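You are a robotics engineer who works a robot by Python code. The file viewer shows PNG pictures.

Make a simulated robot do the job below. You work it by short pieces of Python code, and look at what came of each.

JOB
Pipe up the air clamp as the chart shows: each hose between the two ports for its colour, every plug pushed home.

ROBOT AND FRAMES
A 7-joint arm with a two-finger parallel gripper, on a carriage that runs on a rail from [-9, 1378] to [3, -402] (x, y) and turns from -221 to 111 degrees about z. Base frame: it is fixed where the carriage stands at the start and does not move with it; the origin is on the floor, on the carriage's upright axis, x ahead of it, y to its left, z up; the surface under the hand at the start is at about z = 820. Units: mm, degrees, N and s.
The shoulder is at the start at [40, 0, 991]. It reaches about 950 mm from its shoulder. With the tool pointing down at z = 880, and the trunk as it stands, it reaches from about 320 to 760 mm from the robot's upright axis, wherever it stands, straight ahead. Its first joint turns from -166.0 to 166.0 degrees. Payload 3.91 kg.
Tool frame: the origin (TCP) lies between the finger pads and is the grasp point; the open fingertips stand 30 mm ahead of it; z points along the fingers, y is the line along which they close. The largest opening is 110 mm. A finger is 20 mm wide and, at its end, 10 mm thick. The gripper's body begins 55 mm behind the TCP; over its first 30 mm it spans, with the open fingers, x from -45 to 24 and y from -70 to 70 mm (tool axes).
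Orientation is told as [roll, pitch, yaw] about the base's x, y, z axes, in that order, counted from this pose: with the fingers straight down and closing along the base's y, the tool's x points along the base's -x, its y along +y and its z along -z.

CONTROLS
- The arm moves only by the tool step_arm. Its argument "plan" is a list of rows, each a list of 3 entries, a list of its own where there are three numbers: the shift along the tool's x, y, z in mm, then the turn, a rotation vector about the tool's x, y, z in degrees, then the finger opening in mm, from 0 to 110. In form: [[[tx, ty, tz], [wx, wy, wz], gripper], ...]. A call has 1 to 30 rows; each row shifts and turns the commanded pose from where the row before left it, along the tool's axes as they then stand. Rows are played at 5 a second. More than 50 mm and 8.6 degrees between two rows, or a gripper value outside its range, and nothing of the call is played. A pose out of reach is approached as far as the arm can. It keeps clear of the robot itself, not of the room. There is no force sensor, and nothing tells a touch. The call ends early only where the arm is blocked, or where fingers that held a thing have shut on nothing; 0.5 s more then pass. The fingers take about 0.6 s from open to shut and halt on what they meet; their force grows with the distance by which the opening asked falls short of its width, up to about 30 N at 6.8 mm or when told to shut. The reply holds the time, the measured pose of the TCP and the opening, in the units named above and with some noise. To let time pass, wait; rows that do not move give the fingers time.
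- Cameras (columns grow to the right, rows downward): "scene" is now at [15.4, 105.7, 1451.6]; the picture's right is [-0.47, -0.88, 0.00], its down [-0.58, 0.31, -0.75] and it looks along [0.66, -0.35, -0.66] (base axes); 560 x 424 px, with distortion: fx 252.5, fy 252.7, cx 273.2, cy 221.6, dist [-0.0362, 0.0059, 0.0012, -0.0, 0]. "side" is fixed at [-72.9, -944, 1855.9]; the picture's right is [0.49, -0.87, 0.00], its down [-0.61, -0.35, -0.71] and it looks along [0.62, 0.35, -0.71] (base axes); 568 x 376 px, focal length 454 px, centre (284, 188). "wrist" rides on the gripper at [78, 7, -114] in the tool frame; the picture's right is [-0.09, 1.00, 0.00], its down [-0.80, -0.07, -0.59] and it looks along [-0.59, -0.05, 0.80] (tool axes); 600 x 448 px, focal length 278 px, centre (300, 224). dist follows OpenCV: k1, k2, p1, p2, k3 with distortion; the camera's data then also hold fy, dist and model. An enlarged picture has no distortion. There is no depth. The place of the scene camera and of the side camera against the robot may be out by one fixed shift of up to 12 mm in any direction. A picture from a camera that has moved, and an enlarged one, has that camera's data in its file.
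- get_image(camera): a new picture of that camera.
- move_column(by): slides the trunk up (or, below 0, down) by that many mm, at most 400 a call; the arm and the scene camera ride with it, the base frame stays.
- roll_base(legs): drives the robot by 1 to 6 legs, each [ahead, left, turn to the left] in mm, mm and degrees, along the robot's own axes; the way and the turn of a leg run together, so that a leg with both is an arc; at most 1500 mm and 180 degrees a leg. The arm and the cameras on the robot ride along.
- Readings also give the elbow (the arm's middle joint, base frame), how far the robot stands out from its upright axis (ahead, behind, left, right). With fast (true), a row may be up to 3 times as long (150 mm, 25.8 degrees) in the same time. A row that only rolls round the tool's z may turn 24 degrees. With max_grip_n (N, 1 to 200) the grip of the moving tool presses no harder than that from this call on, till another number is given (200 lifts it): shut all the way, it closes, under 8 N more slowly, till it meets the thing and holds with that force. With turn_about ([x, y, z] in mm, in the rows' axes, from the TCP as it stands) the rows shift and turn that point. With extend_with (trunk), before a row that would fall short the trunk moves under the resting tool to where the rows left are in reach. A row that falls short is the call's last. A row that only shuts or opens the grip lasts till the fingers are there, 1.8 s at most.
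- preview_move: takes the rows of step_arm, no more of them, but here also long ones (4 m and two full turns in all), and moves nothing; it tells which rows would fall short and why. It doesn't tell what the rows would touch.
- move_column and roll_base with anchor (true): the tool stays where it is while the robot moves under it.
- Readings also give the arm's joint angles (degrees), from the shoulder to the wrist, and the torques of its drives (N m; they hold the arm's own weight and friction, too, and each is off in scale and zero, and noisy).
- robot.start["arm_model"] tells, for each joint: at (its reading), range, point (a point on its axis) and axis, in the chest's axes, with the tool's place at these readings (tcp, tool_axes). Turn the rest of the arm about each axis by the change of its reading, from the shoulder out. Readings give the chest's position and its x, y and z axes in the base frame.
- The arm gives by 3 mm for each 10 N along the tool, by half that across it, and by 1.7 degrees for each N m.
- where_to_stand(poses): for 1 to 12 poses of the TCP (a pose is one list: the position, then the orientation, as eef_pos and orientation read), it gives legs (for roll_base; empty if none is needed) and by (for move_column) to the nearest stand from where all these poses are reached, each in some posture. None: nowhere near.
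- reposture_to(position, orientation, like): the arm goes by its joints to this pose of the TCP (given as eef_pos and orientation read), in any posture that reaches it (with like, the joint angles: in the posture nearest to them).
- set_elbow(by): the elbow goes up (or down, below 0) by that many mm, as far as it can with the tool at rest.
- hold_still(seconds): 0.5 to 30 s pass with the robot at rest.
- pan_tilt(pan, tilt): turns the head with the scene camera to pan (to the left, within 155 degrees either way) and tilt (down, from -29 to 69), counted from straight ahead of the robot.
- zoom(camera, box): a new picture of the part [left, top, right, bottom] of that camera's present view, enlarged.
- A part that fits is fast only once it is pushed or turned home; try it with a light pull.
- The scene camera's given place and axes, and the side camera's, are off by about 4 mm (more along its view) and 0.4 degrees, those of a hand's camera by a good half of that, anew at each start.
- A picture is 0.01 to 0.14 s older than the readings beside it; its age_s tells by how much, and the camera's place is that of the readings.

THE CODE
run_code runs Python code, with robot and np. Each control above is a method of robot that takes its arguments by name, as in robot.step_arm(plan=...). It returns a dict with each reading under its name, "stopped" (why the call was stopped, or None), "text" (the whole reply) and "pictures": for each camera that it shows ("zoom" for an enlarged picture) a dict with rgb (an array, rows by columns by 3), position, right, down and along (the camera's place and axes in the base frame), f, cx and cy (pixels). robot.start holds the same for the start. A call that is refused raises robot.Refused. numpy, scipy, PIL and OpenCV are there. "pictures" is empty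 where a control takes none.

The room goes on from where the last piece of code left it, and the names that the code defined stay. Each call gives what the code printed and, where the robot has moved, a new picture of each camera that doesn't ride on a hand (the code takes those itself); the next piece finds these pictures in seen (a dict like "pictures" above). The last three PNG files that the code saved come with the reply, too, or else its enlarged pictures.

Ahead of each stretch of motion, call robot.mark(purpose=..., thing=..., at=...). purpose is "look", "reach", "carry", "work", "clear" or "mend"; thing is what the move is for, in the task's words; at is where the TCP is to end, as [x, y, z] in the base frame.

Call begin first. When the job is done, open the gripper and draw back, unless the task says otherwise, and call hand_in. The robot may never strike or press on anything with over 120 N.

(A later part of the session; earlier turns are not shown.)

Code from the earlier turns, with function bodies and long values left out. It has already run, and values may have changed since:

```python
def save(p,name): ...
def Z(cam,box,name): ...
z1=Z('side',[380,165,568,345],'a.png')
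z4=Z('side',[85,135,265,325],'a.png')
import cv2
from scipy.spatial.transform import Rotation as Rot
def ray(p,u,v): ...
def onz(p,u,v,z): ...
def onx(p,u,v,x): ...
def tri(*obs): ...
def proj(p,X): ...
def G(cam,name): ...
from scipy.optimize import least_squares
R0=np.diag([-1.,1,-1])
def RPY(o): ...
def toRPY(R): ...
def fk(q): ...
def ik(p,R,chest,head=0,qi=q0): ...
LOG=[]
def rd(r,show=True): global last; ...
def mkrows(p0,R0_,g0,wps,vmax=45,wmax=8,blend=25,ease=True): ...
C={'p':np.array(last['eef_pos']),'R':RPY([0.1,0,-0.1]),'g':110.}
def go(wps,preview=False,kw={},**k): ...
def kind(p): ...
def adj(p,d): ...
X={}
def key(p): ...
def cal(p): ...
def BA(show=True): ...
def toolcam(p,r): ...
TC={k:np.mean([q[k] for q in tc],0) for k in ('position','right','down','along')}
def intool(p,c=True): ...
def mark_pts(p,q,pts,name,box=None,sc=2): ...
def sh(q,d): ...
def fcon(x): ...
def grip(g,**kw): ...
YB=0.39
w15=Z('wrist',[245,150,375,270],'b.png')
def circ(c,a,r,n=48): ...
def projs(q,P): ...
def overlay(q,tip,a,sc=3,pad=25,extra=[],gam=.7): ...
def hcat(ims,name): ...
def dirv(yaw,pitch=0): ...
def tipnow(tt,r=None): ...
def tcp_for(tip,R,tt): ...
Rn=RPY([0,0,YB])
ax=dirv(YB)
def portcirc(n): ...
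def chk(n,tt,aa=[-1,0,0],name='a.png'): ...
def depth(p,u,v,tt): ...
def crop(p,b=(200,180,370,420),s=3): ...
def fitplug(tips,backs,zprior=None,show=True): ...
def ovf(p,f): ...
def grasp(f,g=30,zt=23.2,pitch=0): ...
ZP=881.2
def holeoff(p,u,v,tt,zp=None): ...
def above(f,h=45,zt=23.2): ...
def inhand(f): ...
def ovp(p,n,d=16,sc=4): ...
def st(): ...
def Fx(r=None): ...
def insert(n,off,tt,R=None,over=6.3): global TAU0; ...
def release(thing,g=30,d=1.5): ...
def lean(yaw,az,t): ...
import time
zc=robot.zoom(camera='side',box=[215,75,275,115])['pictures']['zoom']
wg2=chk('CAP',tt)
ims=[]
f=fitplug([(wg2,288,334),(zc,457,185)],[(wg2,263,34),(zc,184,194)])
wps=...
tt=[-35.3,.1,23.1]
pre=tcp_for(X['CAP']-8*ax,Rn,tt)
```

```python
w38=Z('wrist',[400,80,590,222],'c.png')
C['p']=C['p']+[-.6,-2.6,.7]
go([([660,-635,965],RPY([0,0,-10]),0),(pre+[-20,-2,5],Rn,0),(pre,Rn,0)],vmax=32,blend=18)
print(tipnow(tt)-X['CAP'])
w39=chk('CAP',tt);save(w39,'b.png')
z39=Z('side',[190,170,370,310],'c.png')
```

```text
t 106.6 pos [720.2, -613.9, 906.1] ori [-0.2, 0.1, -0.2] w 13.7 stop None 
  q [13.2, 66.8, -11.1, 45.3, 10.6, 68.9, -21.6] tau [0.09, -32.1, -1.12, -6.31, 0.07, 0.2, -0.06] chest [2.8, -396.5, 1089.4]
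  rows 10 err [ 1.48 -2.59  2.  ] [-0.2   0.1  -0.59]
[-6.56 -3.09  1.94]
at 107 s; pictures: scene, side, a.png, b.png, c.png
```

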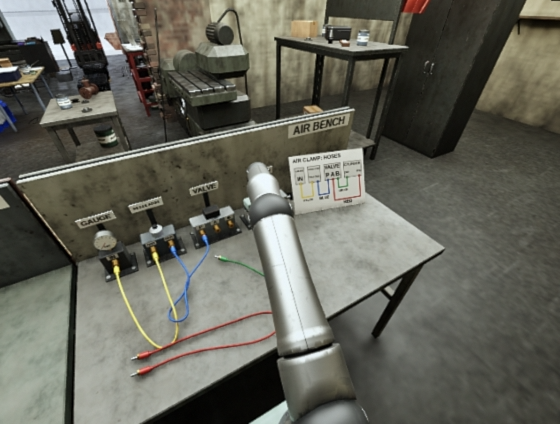

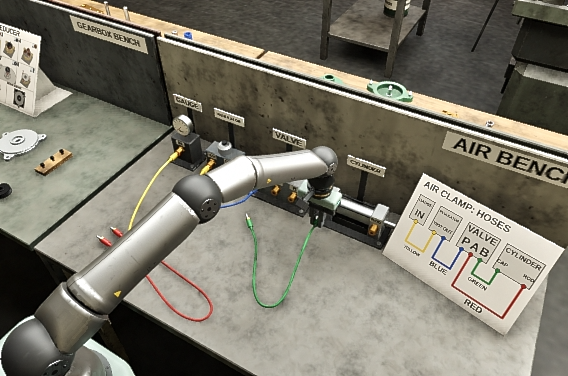

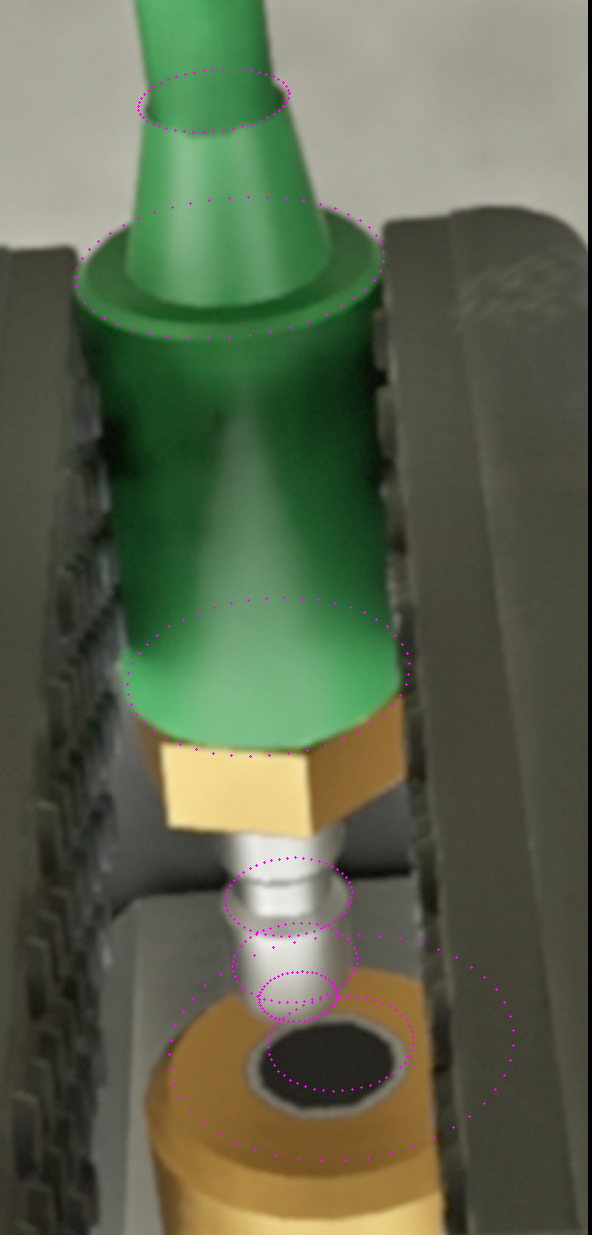

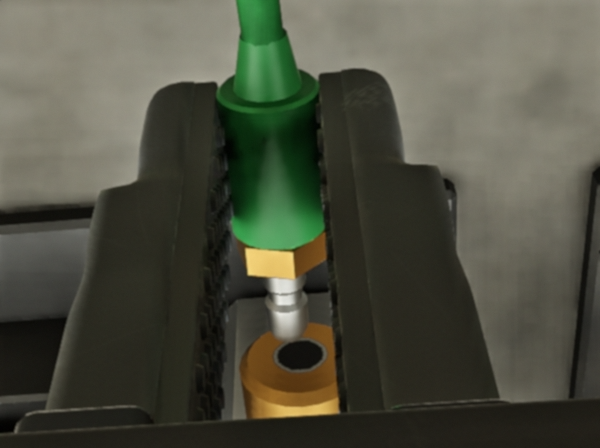

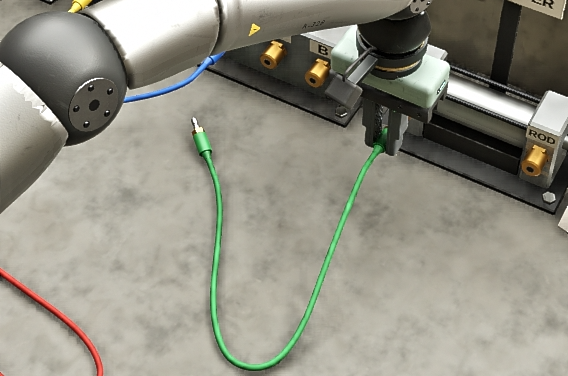

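```python
off=holeoff(w39,300.5,355,tt)
def fkpos(r): a,b,_=fk(np.array(r['joint angles']));return np.array(r['chest axes']).T@a+r['chest position']
D=np.array([fkpos(r)-r['eef_pos'] for r in LOG if r['eef_pos'][0]>700]);print(D.mean(0),D.std(0),D[-1])
def campos(p):
    M=np.array([p['right'],p['down'],p['along']]).T@np.array([TC['right'],TC['down'],TC['along']]);return p['position']-M@TC['position']
print(campos(w39),last['eef_pos'],onz(cal(w39),301,355.5,ZP),X['CAP'])
```

```text
hole [ 762.32 -612.71  881.2 ] offset [ 6.86  1.29 -1.74]
[-0.19 -0.43 -0.13] [0.71 1.08 1.  ] [-0.26  0.85 -2.47]
[ 721.58 -612.95  906.02] [720.2, -613.9, 906.1] [ 763.59 -611.73  881.2 ] [ 762.02 -610.92  881.  ]
at 107 s; pictures: none, as the robot has not moved
```

```python
C['R']=RPY([-.1,0,0.]);C['p']=C['p']+[1.5,-2,1.5]
off=np.array([6.6,1.35,-1.4])
import inspect
def insert(n,off,tt,R=None,over=6.3):
    global TAU0
    TAU0=np.array(last['joint torques'][4:6])
    R=C['R'] if R is None else R
    p0=C['p']+C['R']@np.array(tt)-R@np.array(tt);gap=off@ax;lat=off-gap*ax
    go([(p0+lat+gap*.45*ax,R,0),(p0+lat+(gap+7)*ax,R,0)],vmax=4,blend=1)
    a=chk(n,tt);print('F',Fx())
    if abs(Fx())>9 or last['stopped']: print('RESISTS');save(a,'b.png');return
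    go([(C['p']+(9+over)*ax,R,0)],vmax=4);print('push',tipnow(tt)-X[n],Fx())
    if Fx()>-15: go([(C['p']+2.5*ax,R,0)],vmax=4);print('push',tipnow(tt)-X[n],Fx())
    b=chk(n,tt)
    go([(C['p']-(5.5-Fx())/2.75*ax,R,0)],vmax=5);c=chk(n,tt);print('pull',tipnow(tt)-X[n],Fx())
    hcat([crop(a),crop(b),crop(c)],'a.png')
robot.mark(purpose='work',thing='push green plug home in cylinder port CAP',at=tcp_for(X['CAP']+16*ax,Rn,tt).tolist())
insert('CAP',off,tt,R=Rn)
z40=Z('side',[220,200,295,250],'b.png')
s40=Z('scene',[195,232,265,285],'c.png')
```

```text
t 107.8 pos [732.1, -612.1, 903.7] ori [-0.2, 0.4, 0.2] w 13.7 stop None 
  q [13.4, 70.2, -11.0, 38.2, 10.5, 72.5, -21.0] tau [-1.34, -32.85, -0.22, -6.66, 0.4, -0.86, -0.01] chest [2.6, -396.6, 1089.4]
  rows 5 err [-1.72  0.1  -0.5 ] [-0.2   0.4  -0.19]
F -4.870225441807576
t 109.3 pos [743.0, -612.4, 905.2] ori [-0.1, 1.1, 0.2] w 13.7 stop None 
  q [14.3, 76.1, -10.9, 26.1, 10.4, 79.3, -19.6] tau [-2.1, -34.24, 0.6, -9.02, 0.77, -3.92, 0.07] chest [2.0, -396.0, 1090.5]
  rows 6 err [-6.12 -0.31  1.  ] [-0.11  1.1  -0.19]
push [15.83 -1.3   0.43] -18.020199435912822
t 110.1 pos [741.9, -611.7, 905.2] ori [-0.3, -0.1, 0.3] w 13.7 stop None 
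  q [13.8, 72.8, -10.8, 32.9, 10.5, 74.6, -20.4] tau [-0.43, -30.58, -0.59, -4.71, 0.0, 1.42, -0.07] chest [3.6, -397.2, 1091.4]
  rows 3 err [1.33 0.45 1.  ] [-0.3  -0.1  -0.09]
pull [15.22 -0.62  1.16] 5.138267040226804
at 110 s; pictures: scene, side, a.png, b.png, c.png
```

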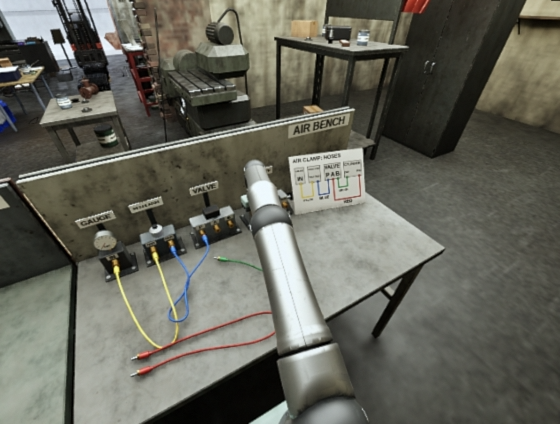

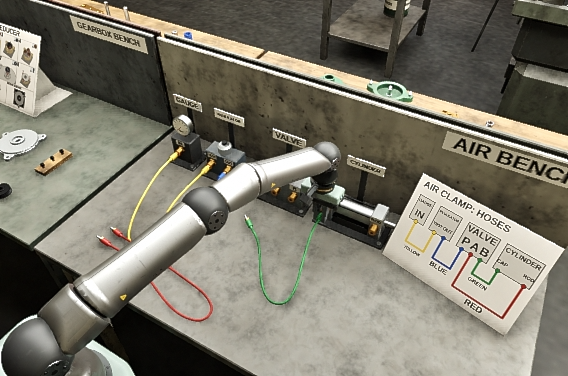

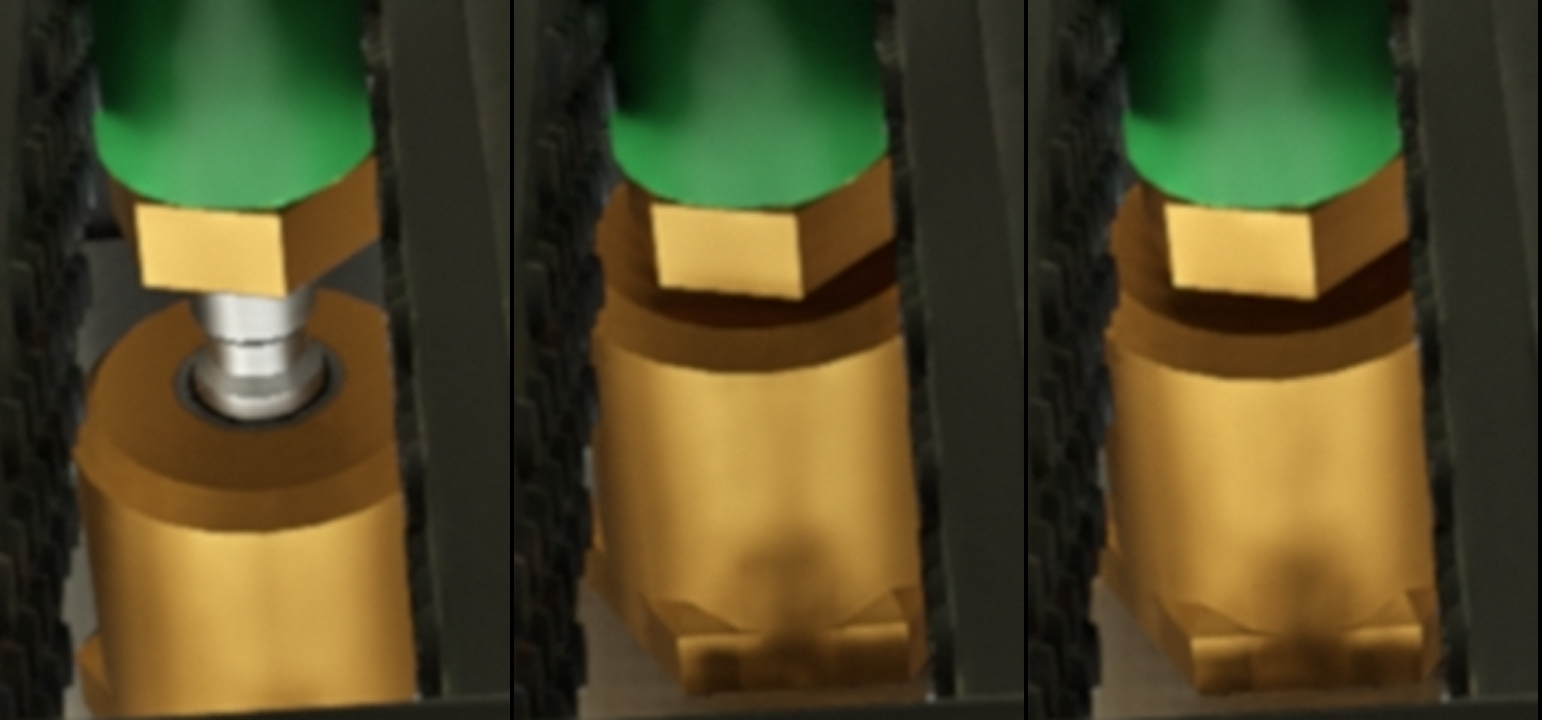

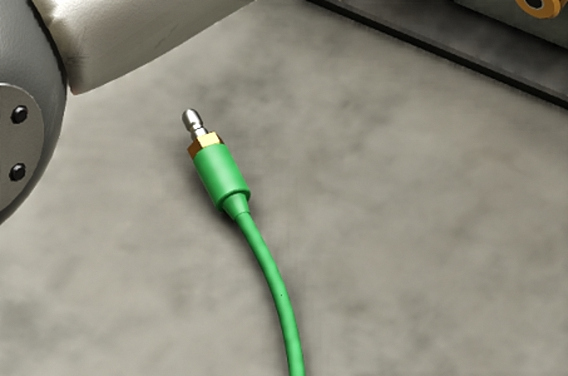

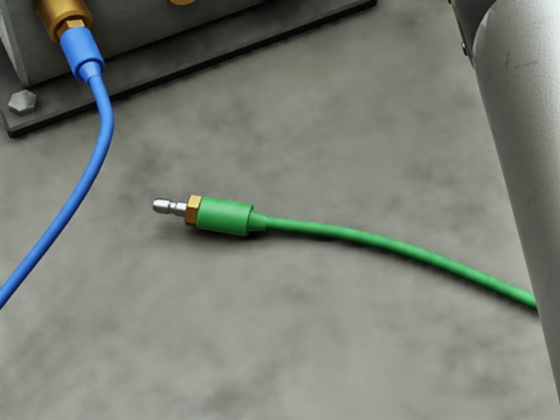

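```python
g2=fitplug([(z40,189,113),(s40,154,205)],[(z40,241,215),(s40,269,223)],zprior=828)
z41=Z('side',[190,170,300,245],'a.png')
q=cal(s40)
print([onz(q,*a) for a in [(94,80,880),(105,125,875),(75,200,865),(0,300,850)]])
```

```text
tip [ 677.46 -393.56  834.32] yaw,pitch [55.28  6.6 ] centre [ 658.22 -421.32  830.42] res [-0.1 -0.4  0.9  0.3  0.2  0.5 -1.1 -0.3 -0.  -0.   0.  -0.3 -0.5  0.1  0.2]
[array([ 724.84, -388.08,  880.  ]), array([ 699.14, -384.33,  875.  ]), array([ 670.63, -359.3 ,  865.  ]), array([ 644.18, -314.18,  850.  ])]
at 110 s; pictures: a.png
```

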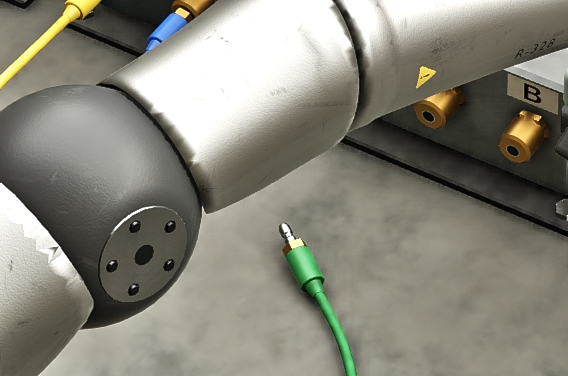

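```python
release('green plug in port CAP',d=1.8)
C['p']=C['p']+[0,0,.5]
pa,Ra=above(g2)
robot.mark(purpose='reach',thing='second green hose plug',at=(pa-[0,0,45]).tolist())
go([(C['p']+[-8,0,42],Rn,30),(pa+[6,-22,36],RPY([0,-g2[2],g2[1]-5]),30),(pa,Ra,30)],blend=18)
wa=G('wrist','a.png')
w42=Z('wrist',[235,115,365,212],'b.png')
z42=Z('side',[220,200,280,240],'c.png')
```

```text
t 110.7 pos [741.9, -611.5, 902.4] ori [-0.1, 0.2, 0.3] w 29.4 stop None 
  q [13.9, 73.4, -10.8, 31.8, 10.5, 75.6, -20.3] tau [-0.22, -31.95, -0.92, -6.68, 0.07, 0.16, -0.06] chest [3.2, -397.1, 1091.5]
  rows 1 err [-0.47  0.64 -1.8 ] [-0.1   0.2  -0.09]
t 113.1 pos [655.0, -423.0, 897.3] ori [-0.2, -6.4, 55.4] w 29.4 stop None 
  q [5.5, 48.4, 2.4, 83.9, 5.2, 44.6, -63.2] tau [-0.55, -27.73, 0.48, -5.13, 0.13, -0.04, 0.01] chest [3.4, -397.1, 1091.3]
  rows 10 err [-1.7   0.51 -1.16] [-0.27 -0.05  0.1 ]
at 113 s; pictures: scene, side, a.png, b.png, c.png
```

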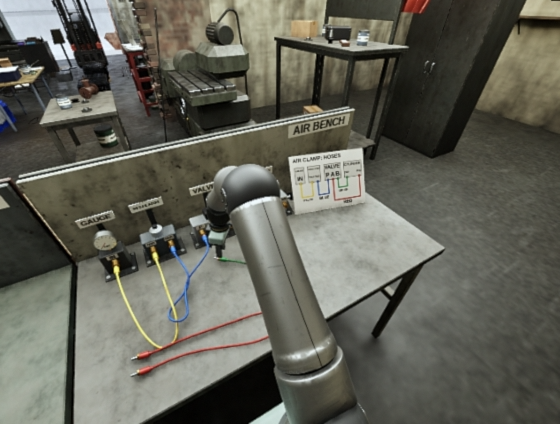

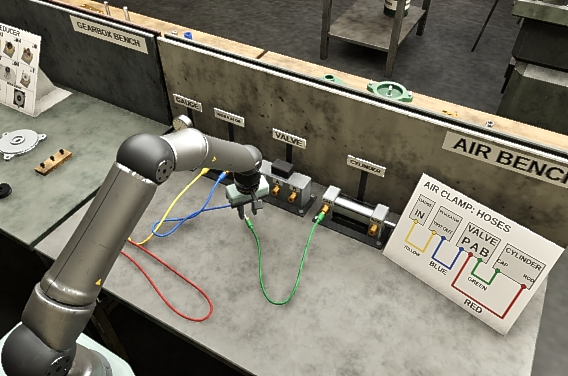

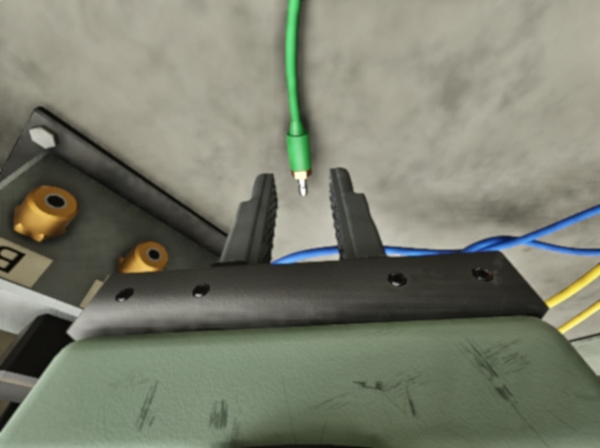

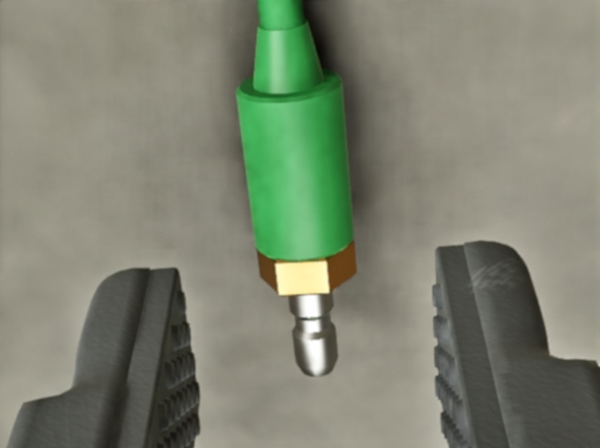

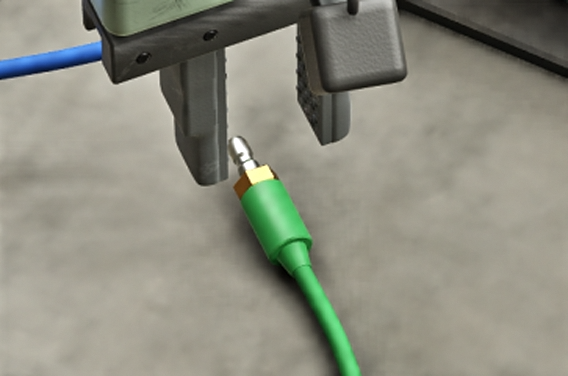

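```python
g2=fitplug([(w42,317,368),(z42,236,141),(s40,154,205)],[(w42,283,25),(z42,301,269),(s40,269,223)],zprior=828)
C['p']=C['p']+[-1,.3,-.8]
grasp(g2,g=C['g'],pitch=g2[2])
tt=inhand(g2)
X['B']=X['B']+[.3,-.4,0]
pre=tcp_for(X['B']-7*ax,Rn,tt)
robot.mark(purpose='carry',thing='green hose plug to valve port B',at=pre.tolist())
go([(C['p']+[-2,-22,32],RPY([0,-5,48]),0),(pre+[-22,6,3],RPY([0,0,5]),0),(pre,Rn,0)],vmax=30,wmax=7.5,blend=14)
print(tipnow(tt)-X['B'])
w43=chk('B',tt);save(w43,'b.png');print(campos(w43),fkpos(last))
z43=Z('side',[255,180,315,220],'c.png')
```

```text
tip [ 676.98 -394.45  834.54] yaw,pitch [55.67  6.95] centre [ 657.94 -422.32  830.42] res [-0.1  0.2 -0.2 -0.   0.8  0.4  0.3  0.2  1.   0.9 -0.9 -0.4 -0.2 -1.6 -0.7 -0.2 -0.3  0.1  0.4]
t 114.3 pos [656.8, -423.8, 852.6] ori [-0.1, -6.9, 55.8] w 29.4 stop None 
  q [6.3, 52.9, 3.2, 83.5, 5.3, 40.4, -64.5] tau [-0.37, -27.27, 0.46, -4.93, 0.13, -0.07, -0.04] chest [3.3, -397.1, 1091.3]
  rows 4 err [ 0.44  0.84 -0.85] [-0.1  -0.05  0.12]
t 114.9 pos [656.8, -423.9, 852.7] ori [-0.1, -6.9, 55.8] w 13.6 stop None 
  q [6.4, 52.9, 3.2, 83.5, 5.3, 40.4, -64.5] tau [-0.72, -27.54, 0.63, -5.05, 0.16, -0.04, -0.05] chest [3.2, -397.1, 1091.3]
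in hand [-33.26  -0.1   22.32] [-1. -0. -0.]
t 117.4 pos [722.0, -506.2, 904.6] ori [0.0, 0.1, 0.4] w 13.6 stop None 
  q [2.7, 61.7, -13.3, 56.4, 13.0, 63.2, -15.8] tau [-0.82, -30.44, -1.75, -6.04, 0.05, 0.23, 0.02] chest [3.2, -397.0, 1091.3]
  rows 10 err [ 0.68 -1.28  1.28] [-0.    0.1   0.01]
[-6.36 -1.33  1.22]
[ 721.73 -505.65  905.43] [ 722.09 -505.95  904.45]
at 117 s; pictures: scene, side, a.png, b.png, c.png
```

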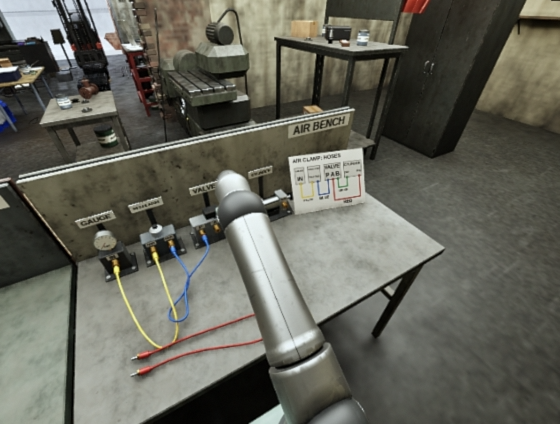

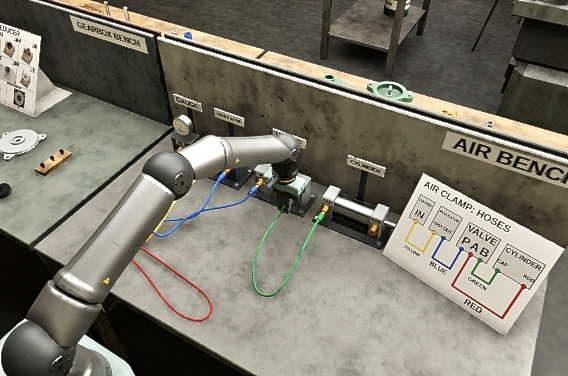

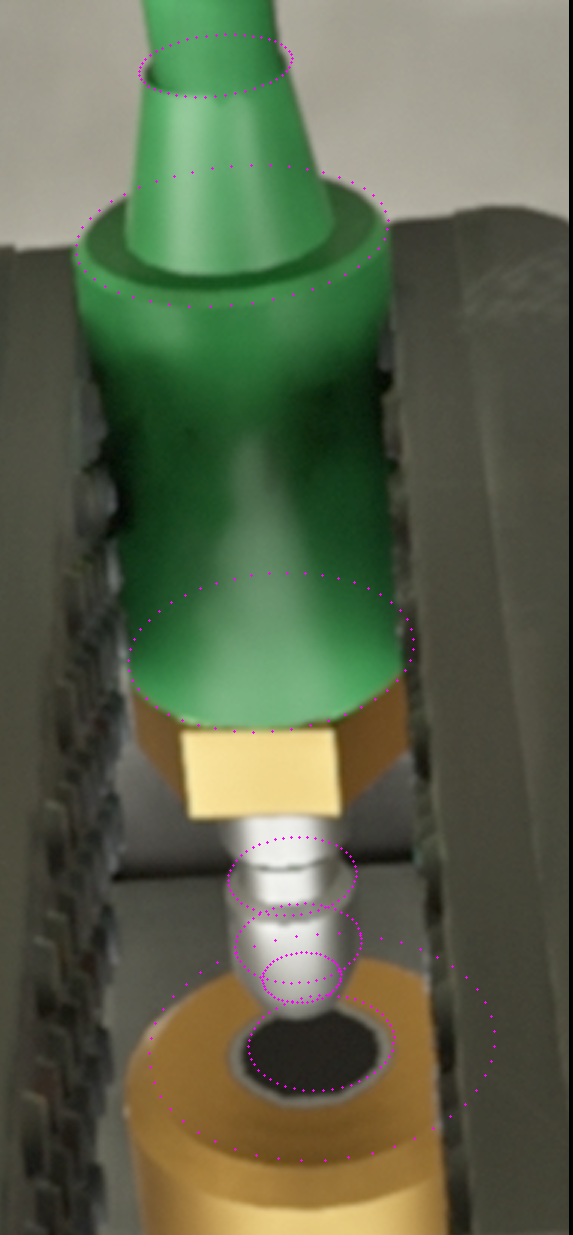

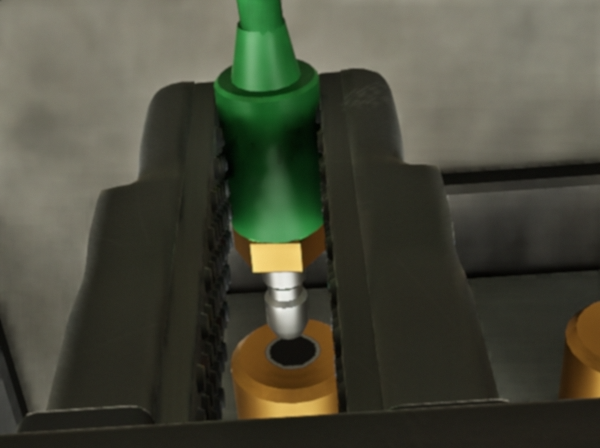

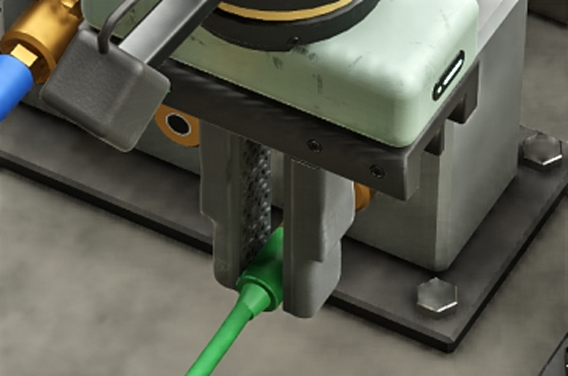

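```python
def fithand(p,tip,back,zc):
    q=intool(p)
    def ends(x):
        a=np.array([-1,x[2],x[3]]);a/=np.linalg.norm(a);c=np.array([x[0],x[1],zc]);return c+34*a,c-20*a,a
    s=least_squares(lambda x:np.r_[proj(q,ends(x)[0])-tip-.5,proj(q,ends(x)[1])-back-.5],np.zeros(4))
    t,_,a=ends(s.x);print('tip',t,'up deg',-np.degrees(a[2]),'side',np.degrees(a[1]));return t,a
fithand(w15,(288.5,329),(260,29),22.3);fithand(w39,(287.5,333),(262,34),23.1)
tt,aa=fithand(w43,(286.5,331),(262,22),22.3)
hcat([overlay(intool(w43),tt,aa)],'a.png')
off=holeoff(w43,293,351.5,tt)
```

```text
tip [-34.28  -0.13  22.62] up deg -0.53336816277649 side -0.04267302573099144
tip [-35.48  -0.38  23.02] up deg 0.13186658810279508 side -0.48560839136418144
tip [-33.6   -0.44  21.3 ] up deg 1.6919416764317654 side -0.722136967995287
hole [ 761.91 -505.69  881.2 ] offset [ 6.35  0.72 -2.05]
at 117 s; pictures: a.png
```

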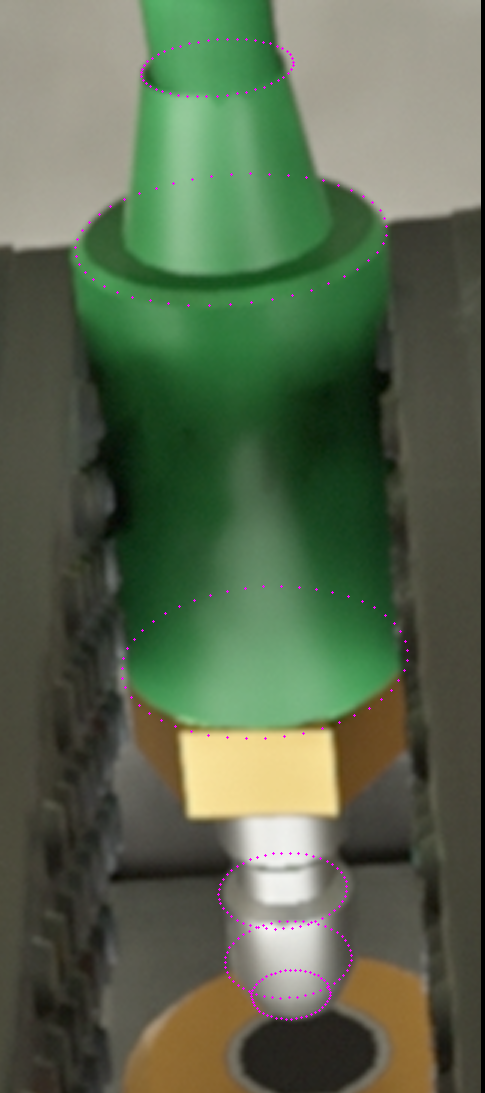

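```python
robot.mark(purpose='work',thing='push green plug home in valve port B',at=tcp_for(X['B']+16*ax,Rn,tt).tolist())
insert('B',off+[0,-.2,0],tt,R=RPY([0,1.3,YB]))
z44=Z('side',[85,218,145,258],'b.png')
s44=Z('scene',[118,330,198,390],'c.png')
```

```text
t 118.6 pos [734.9, -505.2, 902.4] ori [-0.1, 1.2, 0.5] w 13.7 stop None 
  q [3.2, 65.4, -13.3, 48.8, 12.8, 68.2, -14.7] tau [-0.84, -30.81, -1.07, -6.36, 0.22, -0.88, 0.03] chest [1.6, -396.8, 1090.3]
  rows 5 err [-0.26 -0.85  0.37] [-0.1  -0.1   0.11]
F -4.908366535513218
t 120.1 pos [745.9, -504.8, 902.9] ori [0.1, 2.1, 0.5] w 13.7 stop None 
  q [3.9, 69.3, -13.2, 40.9, 12.6, 73.0, -13.7] tau [-0.79, -31.68, -0.86, -8.8, 0.48, -3.94, 0.02] chest [0.6, -396.1, 1091.2]
  rows 6 err [-4.56 -0.56  0.87] [0.09 0.8  0.11]
push [17.11 -0.38 -0.61] -18.22146855942695
t 120.9 pos [744.8, -505.6, 903.2] ori [-0.1, 0.8, 0.3] w 13.7 stop None 
  q [3.5, 67.2, -13.2, 45.1, 12.7, 69.5, -14.0] tau [-1.49, -28.78, -0.76, -3.75, 0.17, 1.61, -0.05] chest [4.0, -397.5, 1090.9]
  rows 3 err [ 2.96 -1.3   1.17] [-0.1  -0.5  -0.09]
pull [16.52 -1.36  0.44] 5.768598405607717
at 121 s; pictures: scene, side, a.png, b.png, c.png
```

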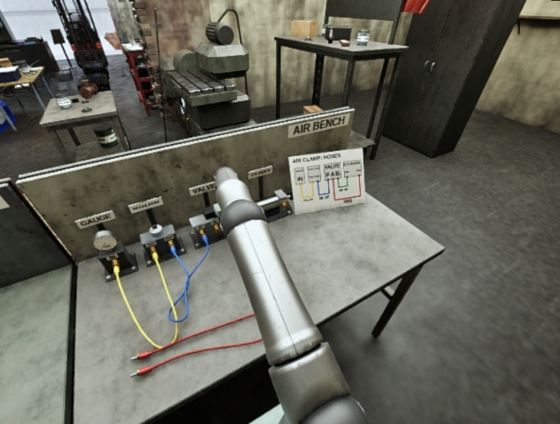

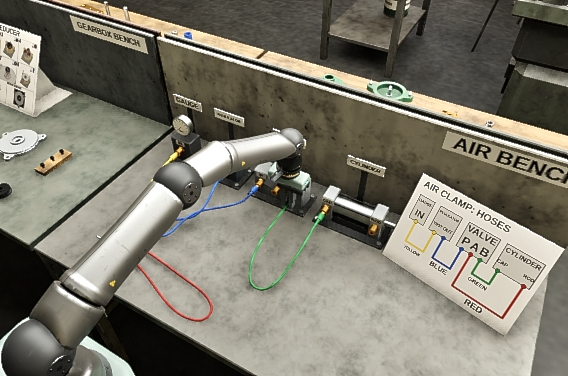

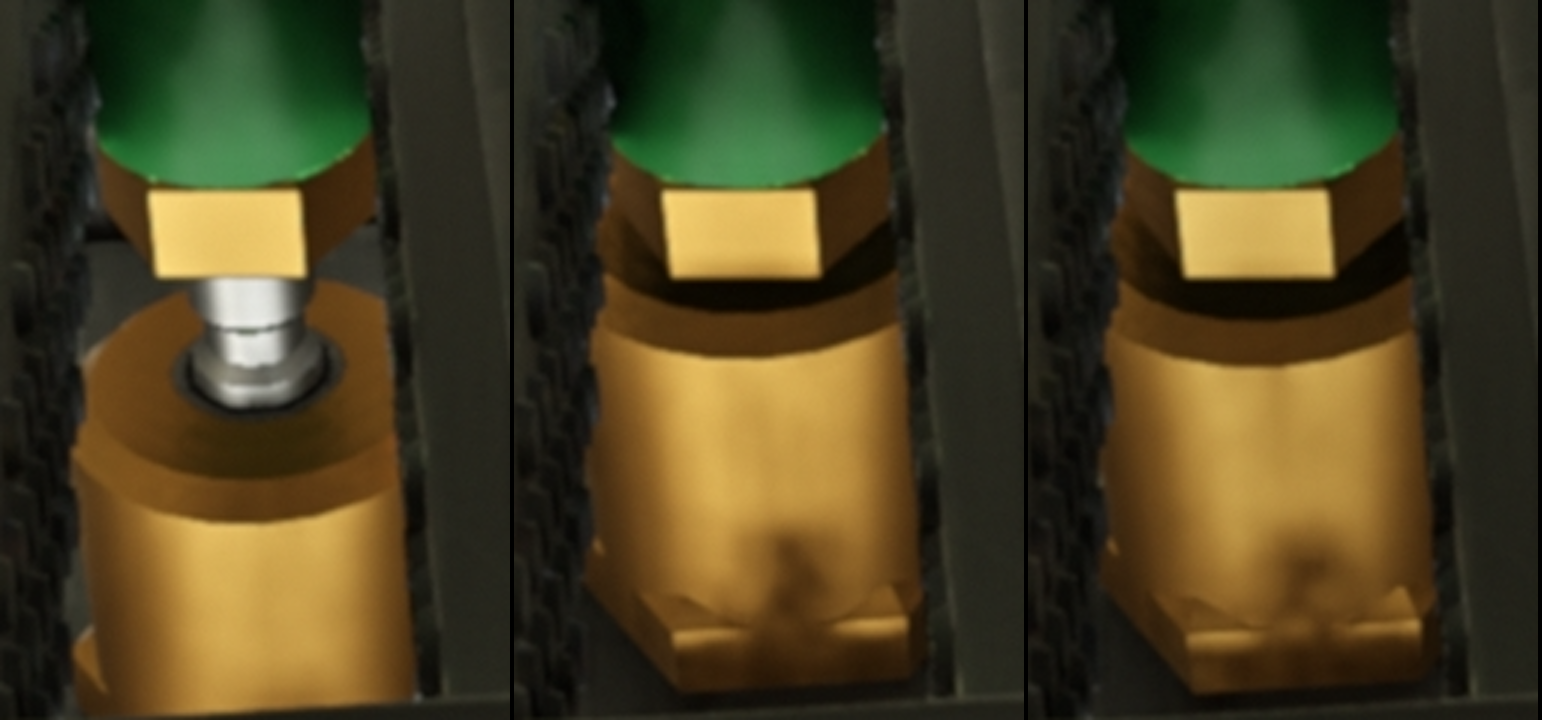

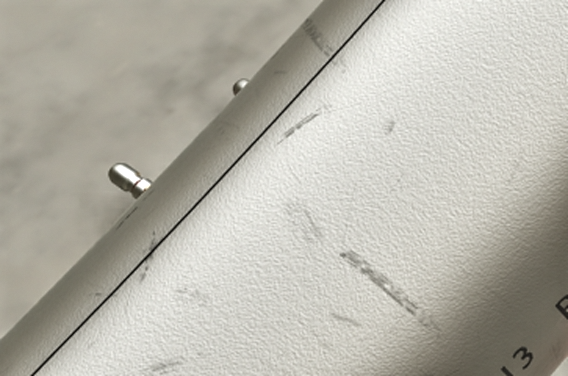

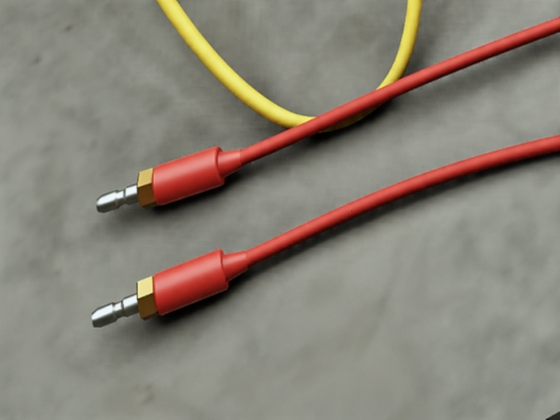

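```python
r2=fitplug([(z44,236,85),(s44,98,205)],[(s44,243,157)],zprior=828)
q=cal(z1);print('chart foot',onz(q,180,183,821),onz(q,435,357,821))
sc=Z('scene',[225,140,385,240],'a.png');sd=Z('side',[330,160,480,275],'b.png')
print('edge',onz(cal(z4),5,225,821),onz(cal(z4),240,372,821))
for roll in(-20,-25,-30):
    R=RPY([roll,0,YB]);print(roll,ik(tcp_for(X['ROD']+23*ax,R,[-34,0,23]),R,np.array([3,-397,1091.]),qi=np.array(last['joint angles'])))
```

```text
tip [440.86 -75.04 832.66] yaw,pitch [83.13  4.89] centre [ 436.81 -108.67  829.76] res [ 0.2 -0.1 -0.3  0.2  0.3 -0.  -0.  -0.  -0.   0.7 -0.5  0.2  0.1]
chart foot [ 762.12 -802.    821.  ] [  672.86 -1153.08   821.  ]
edge [280.08  63.26 821.  ] [ 271.36 -384.54  821.  ]
-20 (array([ 19.81,  84.48, -21.93,  11.67,   3.29,  74.93, -21.52]), np.float64(17.400583125054354))
-25 (array([ 18.37,  85.1 , -23.65,  11.68,   0.02,  73.74, -19.09]), np.float64(11.794976721608709))
-30 (array([ 16.78,  85.94, -27.35,  11.68,  -1.36,  72.67, -16.67]), np.float64(6.787823451306074))
at 121 s; pictures: a.png, b.png
```

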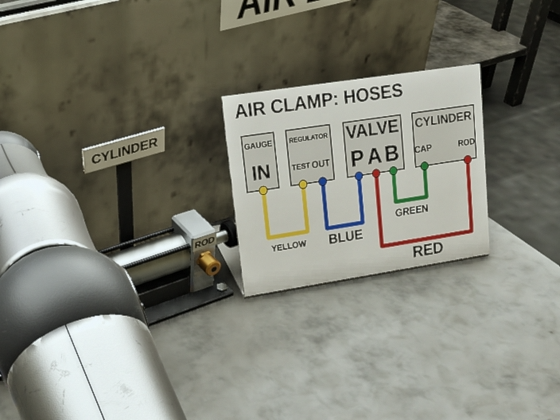

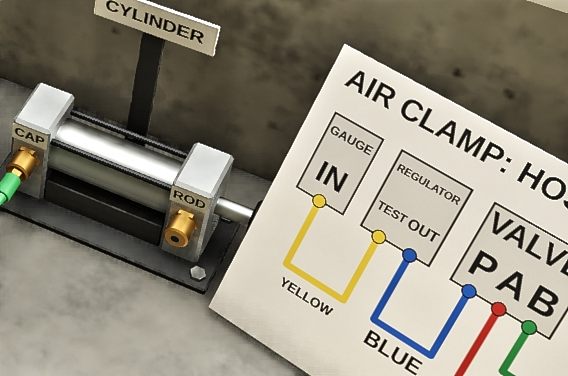

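```python
def Rins(roll,rel,yaw=YB): return (Rot.from_euler('z',yaw,degrees=True)*Rot.from_euler('x',roll,degrees=True)*Rot.from_euler('y',-rel,degrees=True)).as_matrix()@R0
for roll,rel in((-20,10),(-25,10),(-25,8)):
    R=Rins(roll,rel);print(roll,rel,ik(tcp_for(X['ROD']+23*ax,R,[-33.5,0,30]),R,np.array([3,-397,1091.]),qi=np.array(last['joint angles'])))
release('green plug in port B',d=2.2)
C['p']=C['p']+[.4,-.8,.6]
pa,Ra=above((r2[0],r2[1],r2[2]+10),zt=24)
robot.mark(purpose='reach',thing='red hose plug',at=(pa-[0,0,45]).tolist())
wps=[(C['p']+[-8,0,45],Rn,30),(pa+[20,-26,45],RPY([0,-14,r2[1]-5]),30),(pa,Ra,30)]
go(wps,blend=18,preview=True)
go(wps,blend=18)
wa=G('wrist','a.png')
w45=Z('wrist',[235,85,365,182],'b.png')
z45=Z('side',[85,218,145,258],'c.png')
```

```text
-20 10 (array([ 17.29,  73.83, -20.41,  34.99,   5.92,  55.18, -25.07]), np.float64(0.0006663940829498453))
-25 10 (array([ 14.19,  72.57, -23.61,  39.87,   3.32,  50.58, -22.26]), np.float64(0.0005209900987722865))
-25 8 (array([ 14.68,  74.59, -23.95,  35.08,   2.88,  55.18, -21.5 ]), np.float64(0.0006403171583977369))
t 121.5 pos [743.7, -503.7, 901.8] ori [0.0, 1.2, 0.5] w 29.6 stop None 
  q [3.6, 67.7, -13.1, 44.3, 12.8, 70.3, -13.9] tau [-0.65, -31.1, -1.29, -6.35, 0.12, 0.2, -0.12] chest [3.6, -397.3, 1091.0]
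  rows 1 err [-0.34  0.59 -0.23] [ 0.   -0.1   0.11]
14 every row is in reach
t 124.8 pos [436.2, -113.0, 898.3] ori [-0.1, -15.0, 83.2] w 29.6 stop None 
  q [-16.9, 34.0, 17.1, 117.3, 6.7, 21.0, -59.1] tau [-0.53, -20.42, 1.94, -3.74, 0.22, -0.13, 0.01] chest [3.7, -397.3, 1091.2]
  rows 14 err [0.13 1.8  0.34] [ 0.1  -0.11  0.05]
at 125 s; pictures: scene, side, a.png, b.png, c.png
```

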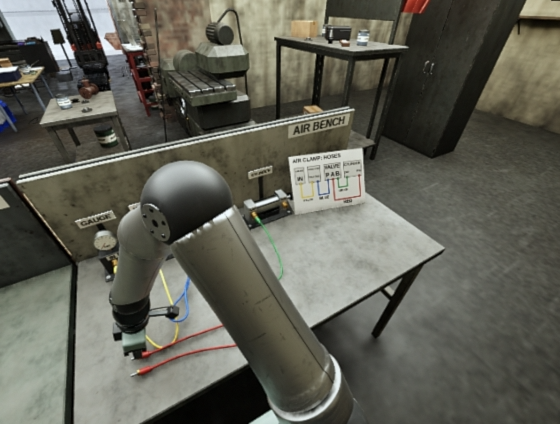

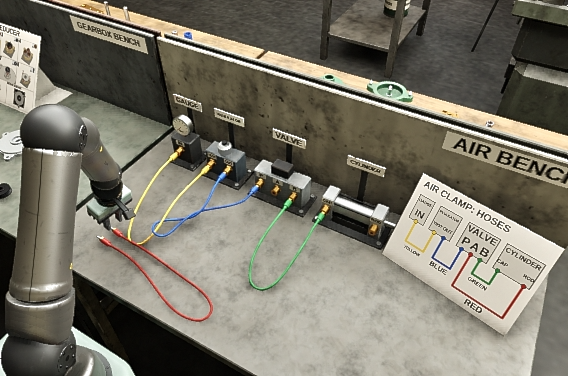

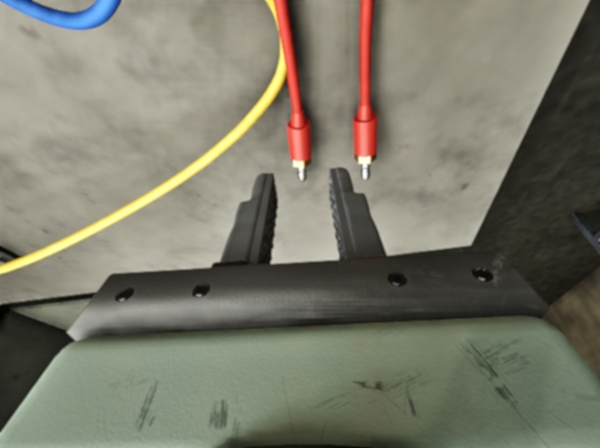

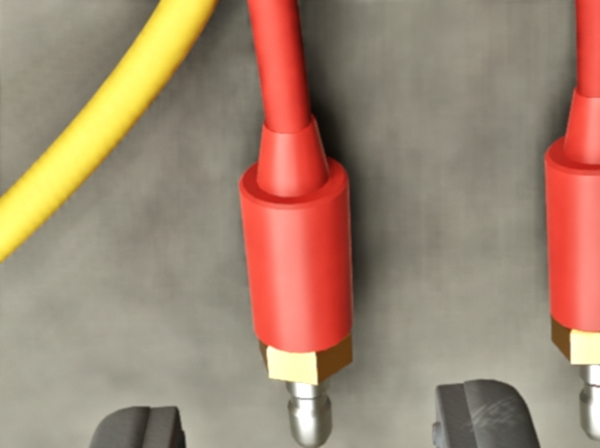

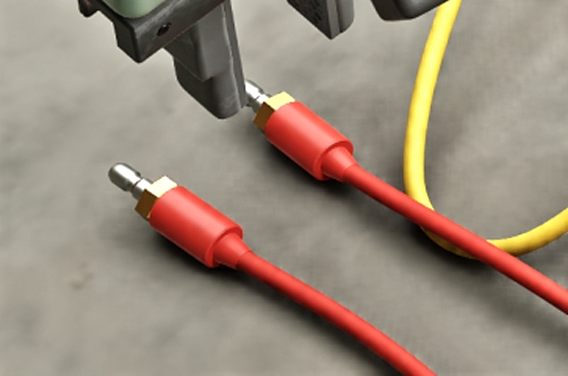

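```python
r2=fitplug([(z44,236,85),(w45,311,438),(s44,98,205)],[(w45,288,123),(z45,352,172),(s44,243,157)],zprior=828)
C['p']=C['p']+[0,1.0,0]
grasp(r2,g=C['g'],zt=24.1,pitch=r2[2]+10)
tt=inhand(r2)
wg=robot.zoom(camera='wrist',box=[245,135,375,255])['pictures']['zoom']
ah=RPY(last['orientation']).T@dirv(r2[1],r2[2])
hcat([overlay(intool(wg),tt,ah)],'a.png')
Rr=Rins(-21,10)
X['ROD']=np.array([763.5,-761.3,881.1])
pre=tcp_for(X['ROD']-9*ax,Rr,tt)
robot.mark(purpose='carry',thing='red hose plug to cylinder port ROD',at=pre.tolist())
wps=[(C['p']+[14,-8,75],RPY([0,-14,80]),0),([600,-270,1060],Rins(0,12,52),0),([640,-510,1090],Rins(-8,10,16),0),([672,-715,965],Rins(-19,10,0),0),(pre+[-20,2,5],Rr,0),(pre,Rr,0)]
go(wps,vmax=38,blend=30,preview=True)
```

```text
tip [441.99 -73.62 830.56] yaw,pitch [82.13  2.68] centre [ 437.34 -107.26  828.98] res [ 1.5 -0.2  0.7  0.3  0.3  0.1 -0.7 -0.2 -1.6  0.3 -0.4  0.1 -0.5  0.3 -0.1  0.6 -0.9  0.2  0.1]
t 126.0 pos [436.0, -113.0, 851.7] ori [0.1, -12.6, 81.9] w 29.6 stop None 
  q [-20.9, 39.9, 13.4, 115.8, 4.9, 17.3, -56.2] tau [-0.39, -21.83, 1.72, -3.01, 0.07, -0.15, -0.02] chest [3.7, -397.3, 1091.2]
  rows 4 err [-0.61 -0.5  -0.79] [-0.06  0.11 -0.2 ]
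t 126.6 pos [436.0, -113.1, 851.8] ori [0.1, -12.6, 81.9] w 13.6 stop None 
  q [-20.9, 39.9, 13.4, 115.8, 4.9, 17.3, -56.1] tau [-0.75, -21.05, 1.57, -3.46, 0.09, -0.06, 0.0] chest [3.7, -397.3, 1091.1]
in hand [-34.33  -0.42  29.43] [-0.99  0.    0.17]
26 every row is in reach
at 127 s; pictures: scene, side, a.png
```

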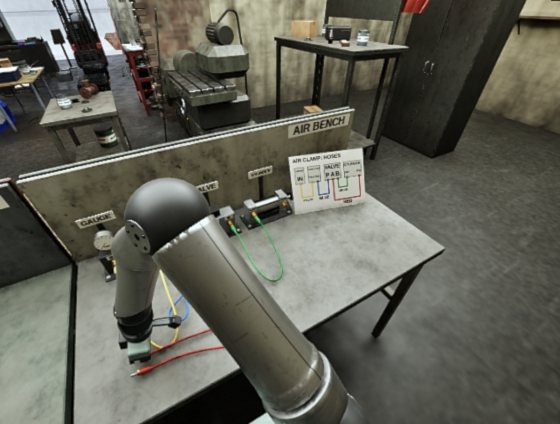

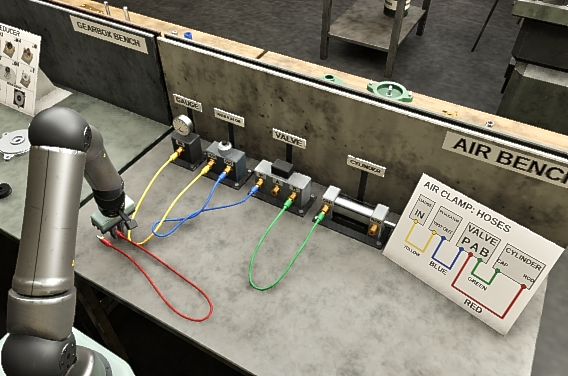

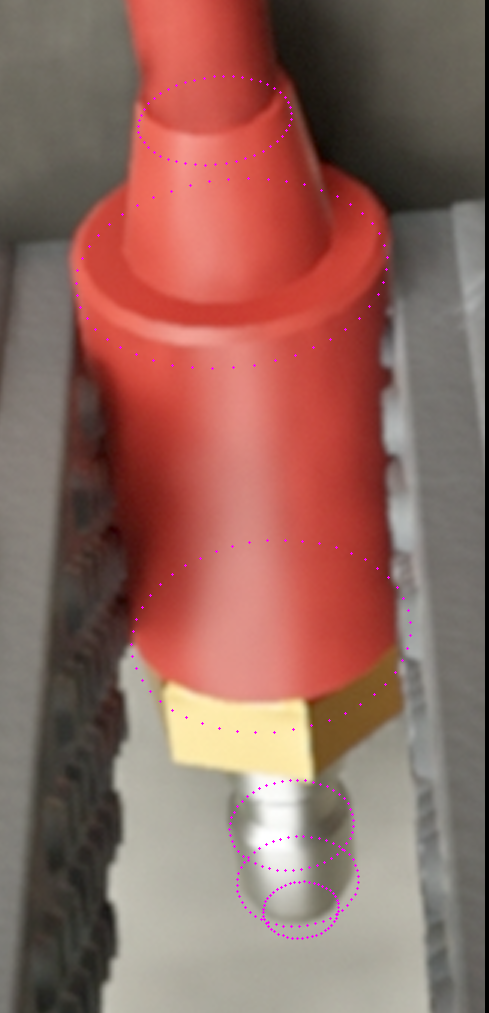

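```python
go(wps[:3],vmax=38,blend=30)
z46=Z('side',[85,130,385,330],'a.png')
u,v=proj(cal(seen['side']),tipnow([0,0,23]))
z47=Z('side',[int(u-30),int(v-20),int(u+30),int(v+20)],'b.png')
w47=Z('wrist',[245,135,375,255],'c.png')
```

```text
t 130.5 pos [641.5, -509.5, 1089.3] ori [-8.2, -9.7, 17.7] w 13.6 stop None 
  q [-0.1, 30.2, -13.9, 84.6, 5.5, 53.6, -31.2] tau [-0.62, -22.46, -0.62, -6.35, 0.1, -0.16, -0.07] chest [3.7, -397.3, 1090.9]
  rows 17 err [ 1.5  0.5 -0.7] [-0.13  0.17  0.28]
at 131 s; pictures: scene, side, a.png, b.png, c.png
```

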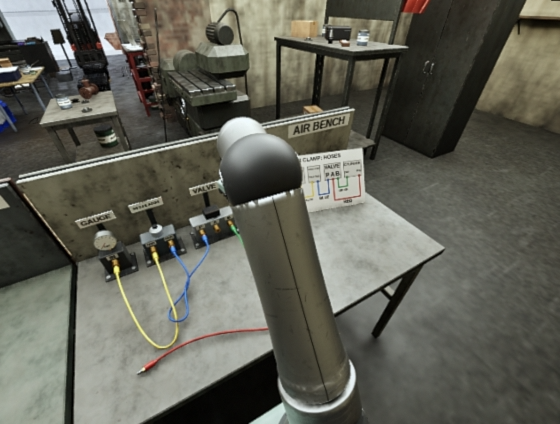

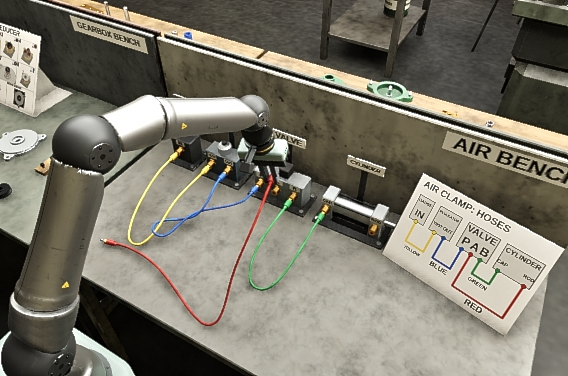

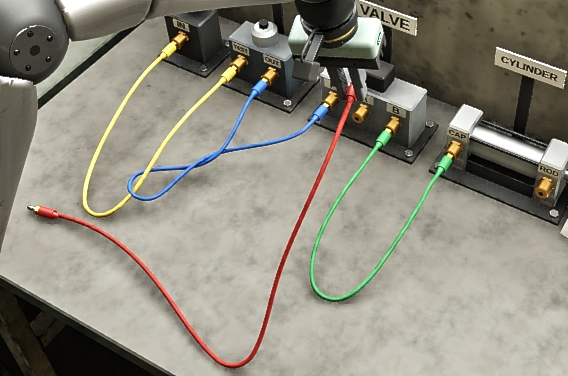

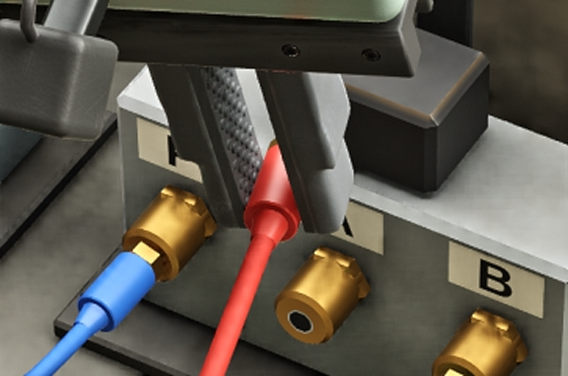

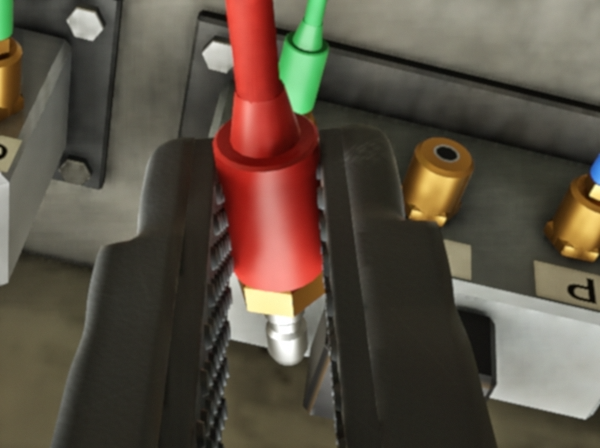

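```python
tt,aa=fithand(w47,(287,355),(260,87),23.5)
hcat([overlay(intool(w47),tt,aa)],'c.png')
rel=np.degrees(np.arcsin(aa[2]));Rr=Rins(-21,rel)
pre=tcp_for(X['ROD']-9*ax,Rr,tt)
C['p']=C['p']+[.6,0,-.3]
go([([635,-745,1030],Rins(-18,rel,-2),0),(pre+[-24,0,8],Rr,0),(pre,Rr,0)],vmax=36,blend=20)
print(tipnow(tt)-X['ROD'])
w48=chk('ROD',tt,aa);save(w48,'b.png');print(campos(w48),fkpos(last))
z48=Z('side',[340,210,400,250],'c.png')
```

```text
tip [-32.97  -0.18  29.19] up deg -9.58595545376863 side -0.15695929520787613
t 135.0 pos [716.4, -755.1, 901.0] ori [-21.3, -8.9, 3.8] w 13.6 stop None 
  q [15.5, 66.5, -19.9, 51.2, 3.7, 46.5, -25.5] tau [-0.78, -32.7, -2.84, -5.8, -0.12, -0.34, -0.01] chest [3.8, -397.3, 1091.0]
  rows 13 err [-0.65 -1.99 -1.75] [-0.03  0.08 -0.07]
[-9.69 -2.11 -1.8 ]
[ 717.22 -753.66  900.44] [ 717.3  -754.55  901.18]
at 135 s; pictures: scene, side, a.png, b.png, c.png
```

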